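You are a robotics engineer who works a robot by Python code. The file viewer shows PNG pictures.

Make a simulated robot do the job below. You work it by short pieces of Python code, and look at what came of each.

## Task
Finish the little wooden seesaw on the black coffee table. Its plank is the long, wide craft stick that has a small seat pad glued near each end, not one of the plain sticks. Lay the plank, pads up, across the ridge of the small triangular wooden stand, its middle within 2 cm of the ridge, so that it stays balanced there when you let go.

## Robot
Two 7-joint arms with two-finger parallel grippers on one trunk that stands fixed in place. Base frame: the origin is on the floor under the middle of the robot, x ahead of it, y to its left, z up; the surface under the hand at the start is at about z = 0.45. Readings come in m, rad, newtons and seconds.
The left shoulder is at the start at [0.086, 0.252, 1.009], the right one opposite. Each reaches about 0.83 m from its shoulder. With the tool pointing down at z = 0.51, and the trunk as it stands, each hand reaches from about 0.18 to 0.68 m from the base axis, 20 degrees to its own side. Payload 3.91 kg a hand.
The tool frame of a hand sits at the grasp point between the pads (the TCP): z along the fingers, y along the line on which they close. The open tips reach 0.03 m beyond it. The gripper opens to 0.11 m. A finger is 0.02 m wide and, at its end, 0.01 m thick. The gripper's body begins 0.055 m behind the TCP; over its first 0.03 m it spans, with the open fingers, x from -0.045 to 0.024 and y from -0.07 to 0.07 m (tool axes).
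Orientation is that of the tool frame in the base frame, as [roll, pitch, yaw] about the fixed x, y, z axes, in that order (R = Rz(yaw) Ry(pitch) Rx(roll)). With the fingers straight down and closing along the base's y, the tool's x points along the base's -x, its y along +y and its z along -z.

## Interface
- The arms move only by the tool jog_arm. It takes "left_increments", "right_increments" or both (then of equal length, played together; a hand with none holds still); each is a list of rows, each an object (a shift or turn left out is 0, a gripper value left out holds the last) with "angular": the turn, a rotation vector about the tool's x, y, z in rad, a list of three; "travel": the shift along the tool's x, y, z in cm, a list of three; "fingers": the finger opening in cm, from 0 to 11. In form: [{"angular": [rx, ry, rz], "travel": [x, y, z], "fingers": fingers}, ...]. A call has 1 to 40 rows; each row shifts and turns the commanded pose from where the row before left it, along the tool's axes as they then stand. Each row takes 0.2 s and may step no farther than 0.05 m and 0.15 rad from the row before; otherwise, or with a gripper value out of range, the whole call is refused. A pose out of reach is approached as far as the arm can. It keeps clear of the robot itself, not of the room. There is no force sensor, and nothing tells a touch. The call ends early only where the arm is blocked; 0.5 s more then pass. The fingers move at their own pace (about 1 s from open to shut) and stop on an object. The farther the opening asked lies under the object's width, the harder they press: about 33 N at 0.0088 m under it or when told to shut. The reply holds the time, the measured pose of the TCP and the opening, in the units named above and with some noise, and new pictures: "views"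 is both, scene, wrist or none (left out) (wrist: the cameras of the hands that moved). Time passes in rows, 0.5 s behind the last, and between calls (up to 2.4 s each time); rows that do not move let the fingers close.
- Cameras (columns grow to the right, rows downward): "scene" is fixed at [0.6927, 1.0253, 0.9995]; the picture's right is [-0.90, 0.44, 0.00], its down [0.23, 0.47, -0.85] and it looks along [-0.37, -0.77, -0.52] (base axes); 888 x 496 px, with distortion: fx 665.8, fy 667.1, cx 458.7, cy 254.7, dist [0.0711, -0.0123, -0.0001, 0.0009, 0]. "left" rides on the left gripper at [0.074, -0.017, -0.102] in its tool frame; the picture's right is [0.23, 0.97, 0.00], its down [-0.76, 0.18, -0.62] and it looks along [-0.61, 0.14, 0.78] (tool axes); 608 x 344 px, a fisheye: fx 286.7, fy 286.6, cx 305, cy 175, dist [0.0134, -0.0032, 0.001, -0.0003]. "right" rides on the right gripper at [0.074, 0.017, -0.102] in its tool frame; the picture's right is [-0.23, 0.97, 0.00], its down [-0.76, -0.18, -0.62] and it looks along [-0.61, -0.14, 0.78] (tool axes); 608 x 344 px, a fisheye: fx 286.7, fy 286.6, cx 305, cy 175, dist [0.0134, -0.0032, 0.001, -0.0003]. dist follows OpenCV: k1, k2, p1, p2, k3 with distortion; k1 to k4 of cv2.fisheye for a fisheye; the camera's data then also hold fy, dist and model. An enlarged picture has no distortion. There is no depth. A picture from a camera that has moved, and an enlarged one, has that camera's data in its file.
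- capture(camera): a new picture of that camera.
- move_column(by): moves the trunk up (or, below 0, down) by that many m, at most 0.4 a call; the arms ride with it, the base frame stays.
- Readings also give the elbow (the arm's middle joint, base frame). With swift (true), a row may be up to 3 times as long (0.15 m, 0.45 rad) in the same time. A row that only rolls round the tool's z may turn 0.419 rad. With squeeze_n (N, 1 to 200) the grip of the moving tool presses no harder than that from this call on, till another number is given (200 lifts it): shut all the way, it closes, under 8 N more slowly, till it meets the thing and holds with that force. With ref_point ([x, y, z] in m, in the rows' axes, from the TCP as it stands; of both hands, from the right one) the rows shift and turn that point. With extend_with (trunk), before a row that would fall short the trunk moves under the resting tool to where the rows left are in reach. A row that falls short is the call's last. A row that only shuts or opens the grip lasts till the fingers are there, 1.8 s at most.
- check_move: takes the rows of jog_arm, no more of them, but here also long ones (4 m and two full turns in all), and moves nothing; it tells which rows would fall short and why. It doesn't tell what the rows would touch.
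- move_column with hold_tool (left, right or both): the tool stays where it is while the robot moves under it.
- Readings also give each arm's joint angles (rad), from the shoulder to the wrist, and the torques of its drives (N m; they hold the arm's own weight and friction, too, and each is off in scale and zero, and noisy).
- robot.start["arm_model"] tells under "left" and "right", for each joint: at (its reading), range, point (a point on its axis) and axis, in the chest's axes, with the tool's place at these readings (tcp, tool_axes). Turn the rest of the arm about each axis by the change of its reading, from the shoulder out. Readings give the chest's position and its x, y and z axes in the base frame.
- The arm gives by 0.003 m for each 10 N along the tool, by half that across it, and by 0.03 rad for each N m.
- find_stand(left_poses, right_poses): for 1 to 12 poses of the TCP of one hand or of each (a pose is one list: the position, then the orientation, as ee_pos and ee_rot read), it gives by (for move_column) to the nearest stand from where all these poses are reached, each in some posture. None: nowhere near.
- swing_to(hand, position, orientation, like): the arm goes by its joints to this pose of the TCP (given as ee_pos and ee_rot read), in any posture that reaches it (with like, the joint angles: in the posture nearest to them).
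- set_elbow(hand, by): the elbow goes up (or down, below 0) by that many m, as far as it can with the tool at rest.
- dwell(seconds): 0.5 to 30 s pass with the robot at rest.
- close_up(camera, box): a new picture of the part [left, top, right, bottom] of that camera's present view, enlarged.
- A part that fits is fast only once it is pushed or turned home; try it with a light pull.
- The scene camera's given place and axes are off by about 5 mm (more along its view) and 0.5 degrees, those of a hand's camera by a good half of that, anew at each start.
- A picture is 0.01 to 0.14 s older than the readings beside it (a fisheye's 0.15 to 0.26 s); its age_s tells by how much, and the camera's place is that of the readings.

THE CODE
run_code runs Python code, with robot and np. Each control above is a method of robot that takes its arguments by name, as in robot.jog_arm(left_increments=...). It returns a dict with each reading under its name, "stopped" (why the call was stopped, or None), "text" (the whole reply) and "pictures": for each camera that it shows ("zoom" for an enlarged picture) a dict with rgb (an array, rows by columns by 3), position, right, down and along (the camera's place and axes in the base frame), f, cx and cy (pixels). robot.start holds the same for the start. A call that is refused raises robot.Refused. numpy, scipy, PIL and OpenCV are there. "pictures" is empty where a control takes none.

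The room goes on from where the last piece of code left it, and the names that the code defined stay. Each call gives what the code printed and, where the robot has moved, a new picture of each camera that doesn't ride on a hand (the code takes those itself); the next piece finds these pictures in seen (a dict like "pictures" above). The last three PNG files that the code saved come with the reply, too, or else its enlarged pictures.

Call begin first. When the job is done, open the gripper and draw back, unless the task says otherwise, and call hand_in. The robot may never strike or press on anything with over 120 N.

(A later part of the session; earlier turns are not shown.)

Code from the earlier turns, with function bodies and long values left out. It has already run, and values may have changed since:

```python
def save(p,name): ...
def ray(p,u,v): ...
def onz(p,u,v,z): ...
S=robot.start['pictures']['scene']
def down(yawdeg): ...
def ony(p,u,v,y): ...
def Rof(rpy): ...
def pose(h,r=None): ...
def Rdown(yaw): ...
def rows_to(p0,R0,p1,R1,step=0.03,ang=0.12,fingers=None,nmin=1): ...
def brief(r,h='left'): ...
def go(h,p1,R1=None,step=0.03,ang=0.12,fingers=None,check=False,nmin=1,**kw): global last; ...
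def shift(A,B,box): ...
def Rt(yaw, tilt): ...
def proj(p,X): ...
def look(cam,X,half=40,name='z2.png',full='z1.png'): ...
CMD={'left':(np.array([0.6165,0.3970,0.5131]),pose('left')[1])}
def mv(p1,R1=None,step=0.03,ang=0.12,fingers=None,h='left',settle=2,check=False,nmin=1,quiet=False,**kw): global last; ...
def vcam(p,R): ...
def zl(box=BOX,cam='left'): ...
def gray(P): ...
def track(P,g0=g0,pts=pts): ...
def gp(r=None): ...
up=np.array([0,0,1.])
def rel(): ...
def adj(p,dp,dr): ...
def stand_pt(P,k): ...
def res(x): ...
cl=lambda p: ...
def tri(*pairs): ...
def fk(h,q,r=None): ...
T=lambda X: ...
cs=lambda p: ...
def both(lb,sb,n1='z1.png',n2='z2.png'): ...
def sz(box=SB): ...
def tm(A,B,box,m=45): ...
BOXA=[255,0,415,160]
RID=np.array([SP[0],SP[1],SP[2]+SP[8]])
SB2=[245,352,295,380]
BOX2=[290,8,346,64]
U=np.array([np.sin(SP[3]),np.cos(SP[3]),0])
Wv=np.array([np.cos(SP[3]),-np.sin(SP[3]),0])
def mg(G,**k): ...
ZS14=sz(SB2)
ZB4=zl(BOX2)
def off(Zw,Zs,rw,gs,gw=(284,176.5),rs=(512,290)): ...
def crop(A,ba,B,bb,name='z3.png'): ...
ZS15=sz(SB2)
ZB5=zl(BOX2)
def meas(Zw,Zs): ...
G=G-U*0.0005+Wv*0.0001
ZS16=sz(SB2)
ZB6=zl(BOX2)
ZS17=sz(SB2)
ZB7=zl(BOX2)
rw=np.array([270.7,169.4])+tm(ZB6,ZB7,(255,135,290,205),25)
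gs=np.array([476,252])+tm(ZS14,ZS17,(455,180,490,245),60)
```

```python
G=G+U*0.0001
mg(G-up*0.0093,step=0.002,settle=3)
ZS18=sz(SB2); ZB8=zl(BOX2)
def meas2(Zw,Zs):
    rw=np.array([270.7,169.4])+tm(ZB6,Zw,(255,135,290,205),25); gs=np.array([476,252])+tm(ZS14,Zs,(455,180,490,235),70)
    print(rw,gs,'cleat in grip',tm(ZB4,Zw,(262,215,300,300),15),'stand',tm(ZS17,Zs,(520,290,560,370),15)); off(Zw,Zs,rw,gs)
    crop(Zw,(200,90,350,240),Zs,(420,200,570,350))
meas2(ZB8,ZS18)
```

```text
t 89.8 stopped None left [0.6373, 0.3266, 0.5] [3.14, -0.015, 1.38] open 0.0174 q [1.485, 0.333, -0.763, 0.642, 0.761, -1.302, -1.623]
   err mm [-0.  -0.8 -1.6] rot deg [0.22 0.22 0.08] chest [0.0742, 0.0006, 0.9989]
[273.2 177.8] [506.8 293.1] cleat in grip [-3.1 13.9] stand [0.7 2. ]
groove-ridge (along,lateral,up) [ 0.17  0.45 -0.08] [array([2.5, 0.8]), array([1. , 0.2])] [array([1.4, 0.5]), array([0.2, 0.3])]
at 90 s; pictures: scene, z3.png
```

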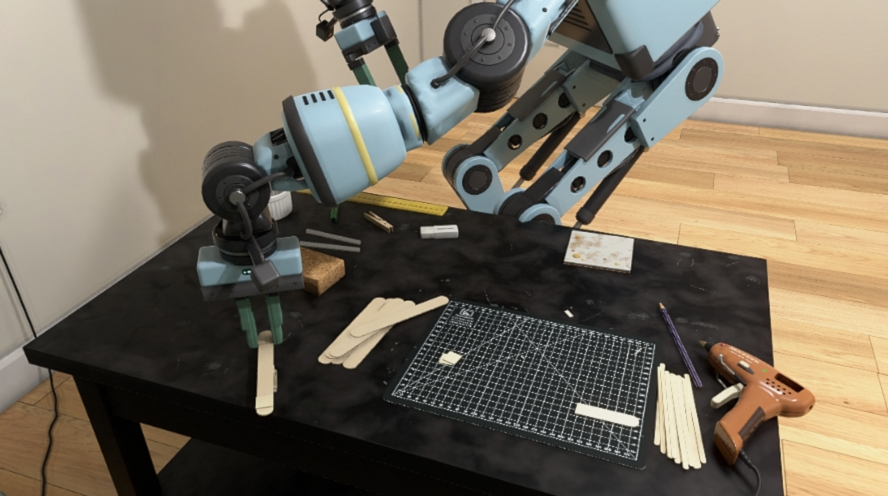

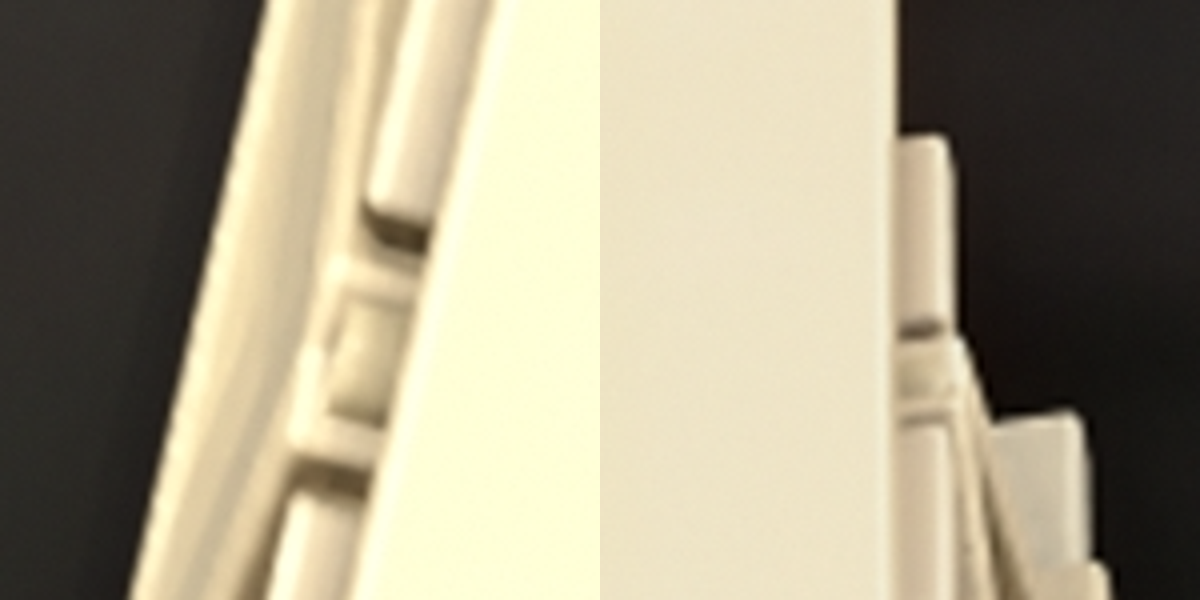

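```python
hold=[{'travel':[0,0,0]}]
last=robot.jog_arm(left_increments=hold*5,squeeze_n=3); brief(last)
ZSa=sz([215,325,325,425])
last=robot.jog_arm(left_increments=[{'fingers':2.2}]+hold*3+[{'fingers':3.0}]+hold*3); brief(last)
last=robot.dwell(seconds=1.5)
ZS19=sz(SB2); ZB9=zl(BOX2); crop(ZB9,(200,90,350,240),ZS19,(420,200,570,350))
ZSb=sz([215,325,325,425]); save(ZSb,'z2.png'); save(zl(BOXA),'z1.png')
```

```text
t 90.9 stopped None left [0.6372, 0.3266, 0.4999] [3.14, -0.015, 1.38] open 0.0178 q [1.485, 0.335, -0.763, 0.644, 0.761, -1.304, -1.621]
t 93.5 stopped None left [0.6373, 0.3265, 0.5] [3.138, -0.015, 1.38] open 0.0301 q [1.485, 0.333, -0.763, 0.644, 0.761, -1.304, -1.621]
at 95 s; pictures: scene, z3.png, z2.png, z1.png
```

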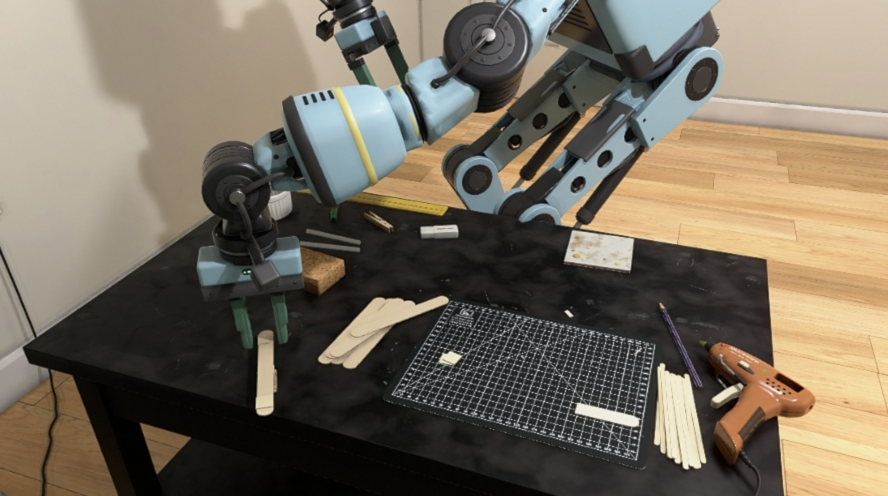

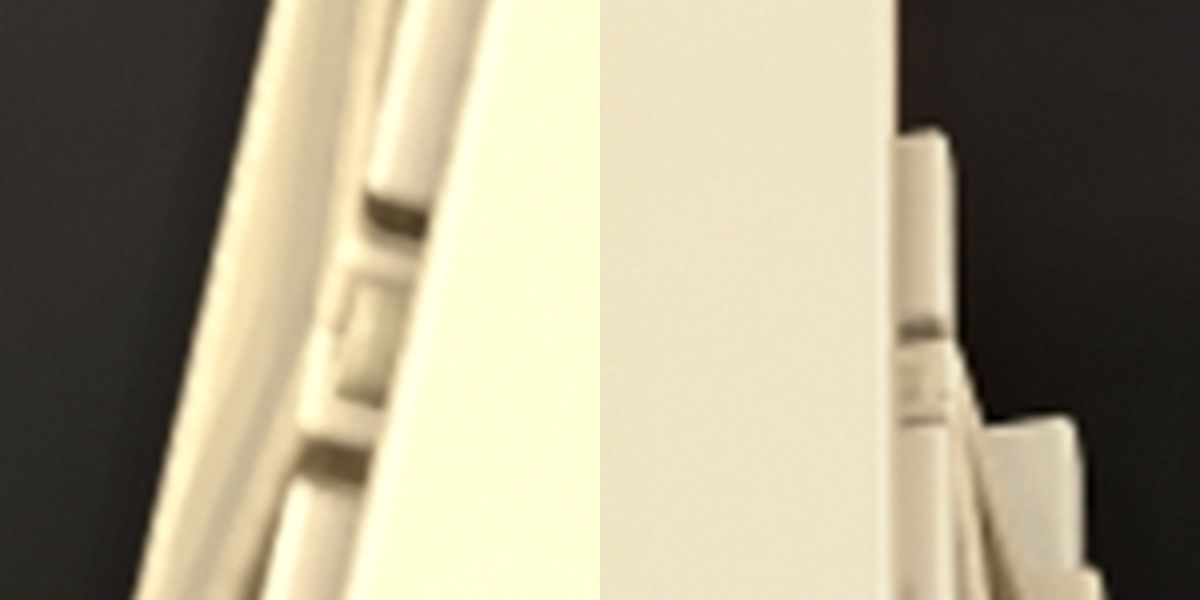

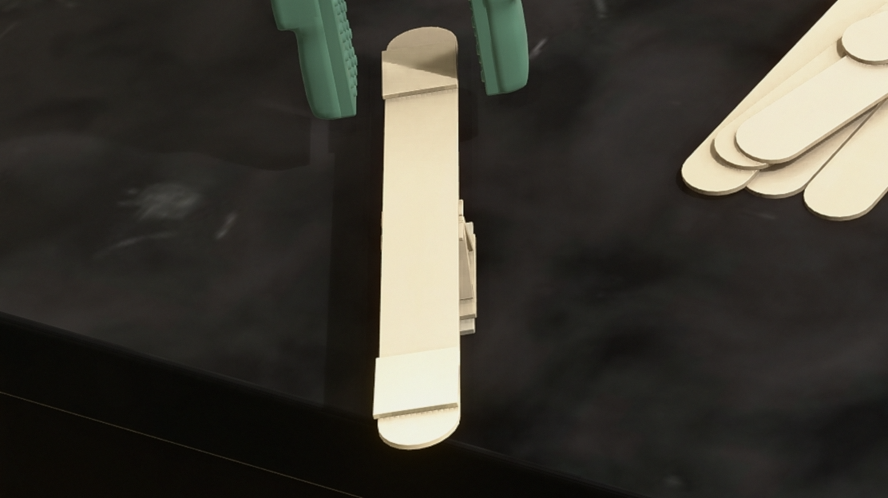

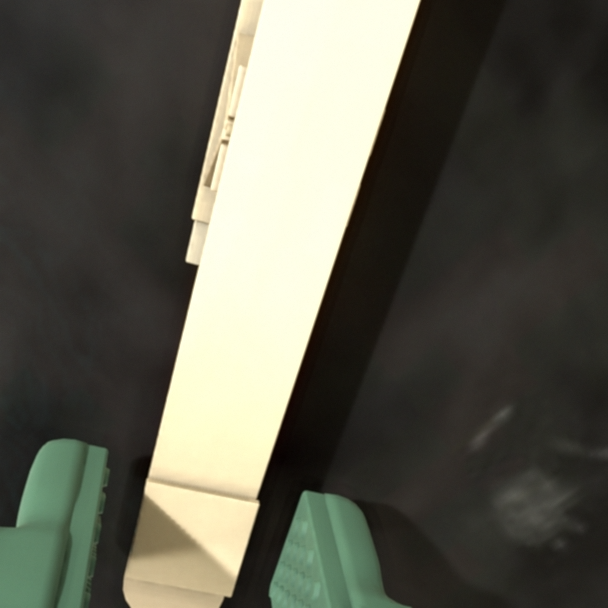

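```python
last=robot.jog_arm(left_increments=[{'fingers':7}]+hold*2,squeeze_n=200)
pc,Rc=CMD['left']
mv(pc+[0,0,0.06],step=0.008)
mv([0.55,0.37,0.59],Rt(-60,10),step=0.02,fingers=11)
mv([0.52,0.41,0.57],Rt(-11,35),step=0.02)
last=robot.move_column(by=0.023,hold_tool='both'); brief(last); print(last['chest position']); CMD['left']=pose('left')
last=robot.dwell(seconds=8)
W10,Z10=look('left',RID,100,name='z1.png',full=None)
ZSc=sz([215,325,325,425]); save(ZSc,'z2.png')
print('plank ends vs just after release',tm(ZSb,ZSc,(365,345,470,460),15),tm(ZSb,ZSc,(375,75,465,110),15))
```

```text
t 98.3 stopped None left [0.6382, 0.3272, 0.5594] [3.139, -0.017, 1.381] open 0.0704 q [1.473, 0.435, -0.738, 0.918, 0.777, -1.489, -1.527]
   err mm [ 0.9 -0.2 -2.2] rot deg [0.32 0.15 0.13] chest [0.0742, 0.0006, 0.9988]
t 100.2 stopped None left [0.5508, 0.3701, 0.5882] [-3.14, 0.171, 2.096] open 0.1095 q [1.105, 0.712, -0.442, 1.487, 0.93, -1.55, -0.768]
   err mm [ 0.8  0.1 -1.8] rot deg [0.13 0.18 0.08] chest [0.0743, 0.001, 0.9962]
t 102.3 stopped None left [0.5211, 0.4099, 0.5691] [-3.14, 0.603, 2.95] open 0.1095 q [0.586, 0.654, -0.017, 1.77, 0.696, -1.065, -0.066]
   err mm [ 1.1 -0.1 -0.9] rot deg [ 0.01  0.46 -0.03] chest [0.0742, 0.0011, 0.9963]
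t 103.4 stopped None left [0.5202, 0.4097, 0.5684] [-3.141, 0.604, 2.948] open 0.1095 q [0.581, 0.63, -0.04, 1.703, 0.686, -1.016, -0.099]
[0.0708, -0.0006, 1.0171]
left uv 287.7 114.1 f 742.5 (608, 608, 3) pos [0.4005 0.4153 0.6112]
plank ends vs just after release [-0. -0.] [-0.  -0.3]
at 111 s; pictures: scene, z1.png, z2.png
```

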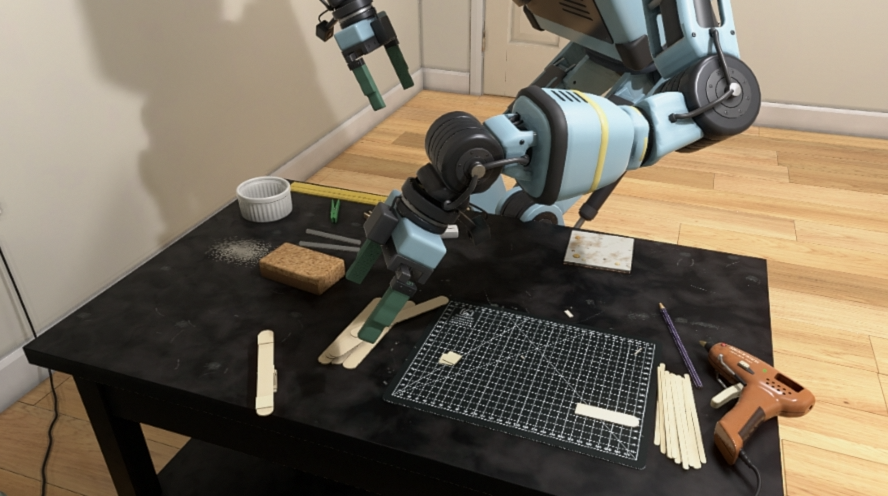

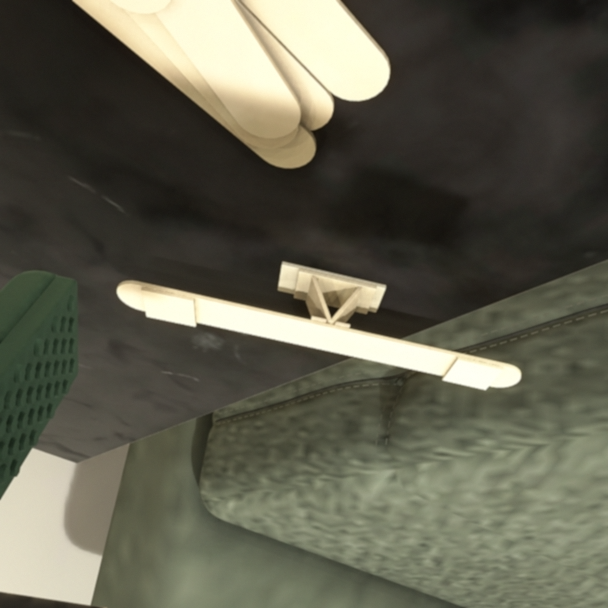

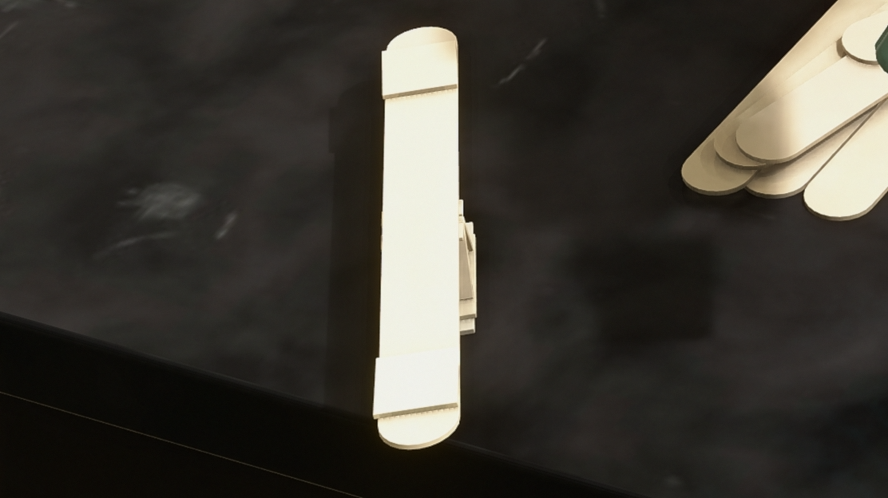

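```python
e1,_=tri((cl(Z10),(117,291)),(cs(ZSc),(422,27))); e2,_=tri((cl(Z10),(521,377)),(cs(ZSc),(420,446)))
m=(e1+e2)/2; print('ends',e1,e2,'middle-ridge mm',np.round([(m-RID)@U*1000,(m-RID)@Wv*1000],1),'tilt deg',np.degrees(np.arcsin((e2-e1)[2]/np.linalg.norm(e2-e1))))
mv([0.36,0.55,0.68],Rt(0,0),step=0.025)
last=robot.dwell(seconds=5)
Sf=robot.capture(camera='scene')['pictures']['scene']
for n_,b in dict(ramekin=(230,170,300,228),ruler=(290,178,400,230),cork=(250,235,355,300),sticks=(312,290,450,375),corner=(10,320,110,400),pencil_gun=(650,330,820,480)).items(): print(n_,shift(S,Sf,b))
ZSd=sz([215,325,325,425]); save(ZSd,'z2.png'); print('plank end',tm(ZSb,ZSd,(365,345,470,460),15))
```

```text
ends [0.6333 0.306  0.4746] [0.663  0.455  0.4744] middle-ridge mm [1.6 0. ] tilt deg -0.07838778938359203
t 114.0 stopped None left [0.3599, 0.551, 0.6786] [-3.141, 0.003, 3.141] open 0.1095 q [0.236, 1.025, 0.419, 1.88, 1.084, -1.696, 0.058]
   err mm [-0.1  1.  -1.4] rot deg [-0.03 -0.17 -0.03] chest [0.0709, -0.0006, 1.0171]
ramekin [ 0.06 -0.11]
ruler [0. 0.]
cork [-0.    0.02]
sticks [-0.04  0.05]
corner [ 0.02 -0.01]
pencil_gun [0.01 0.01]
plank end [-0. -0.]
at 119 s; pictures: scene, z2.png
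```

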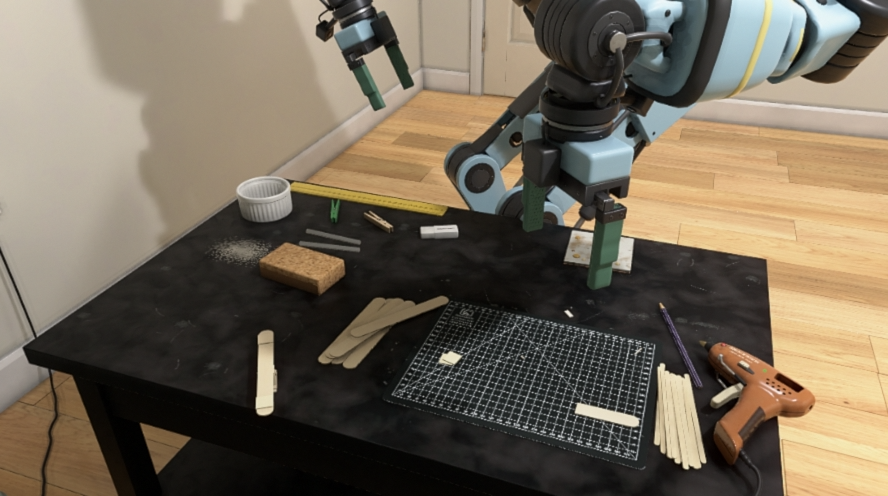

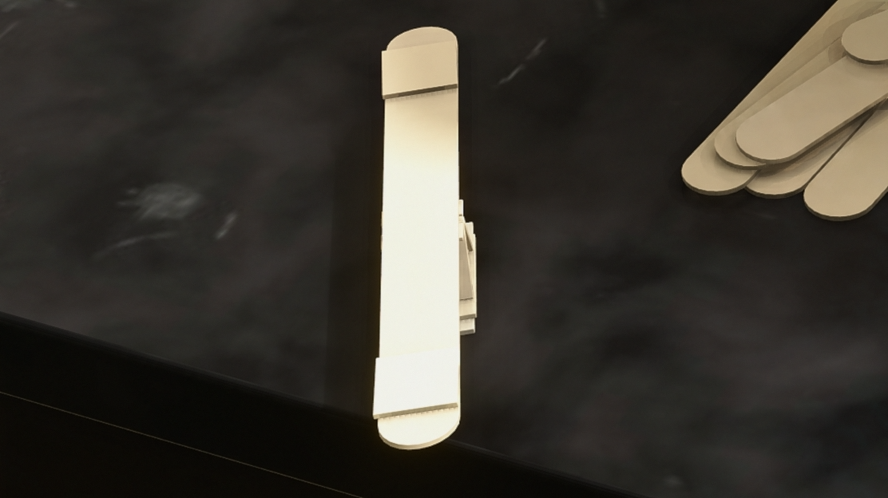

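Request:
hand_in()

```text
Handed in.
```

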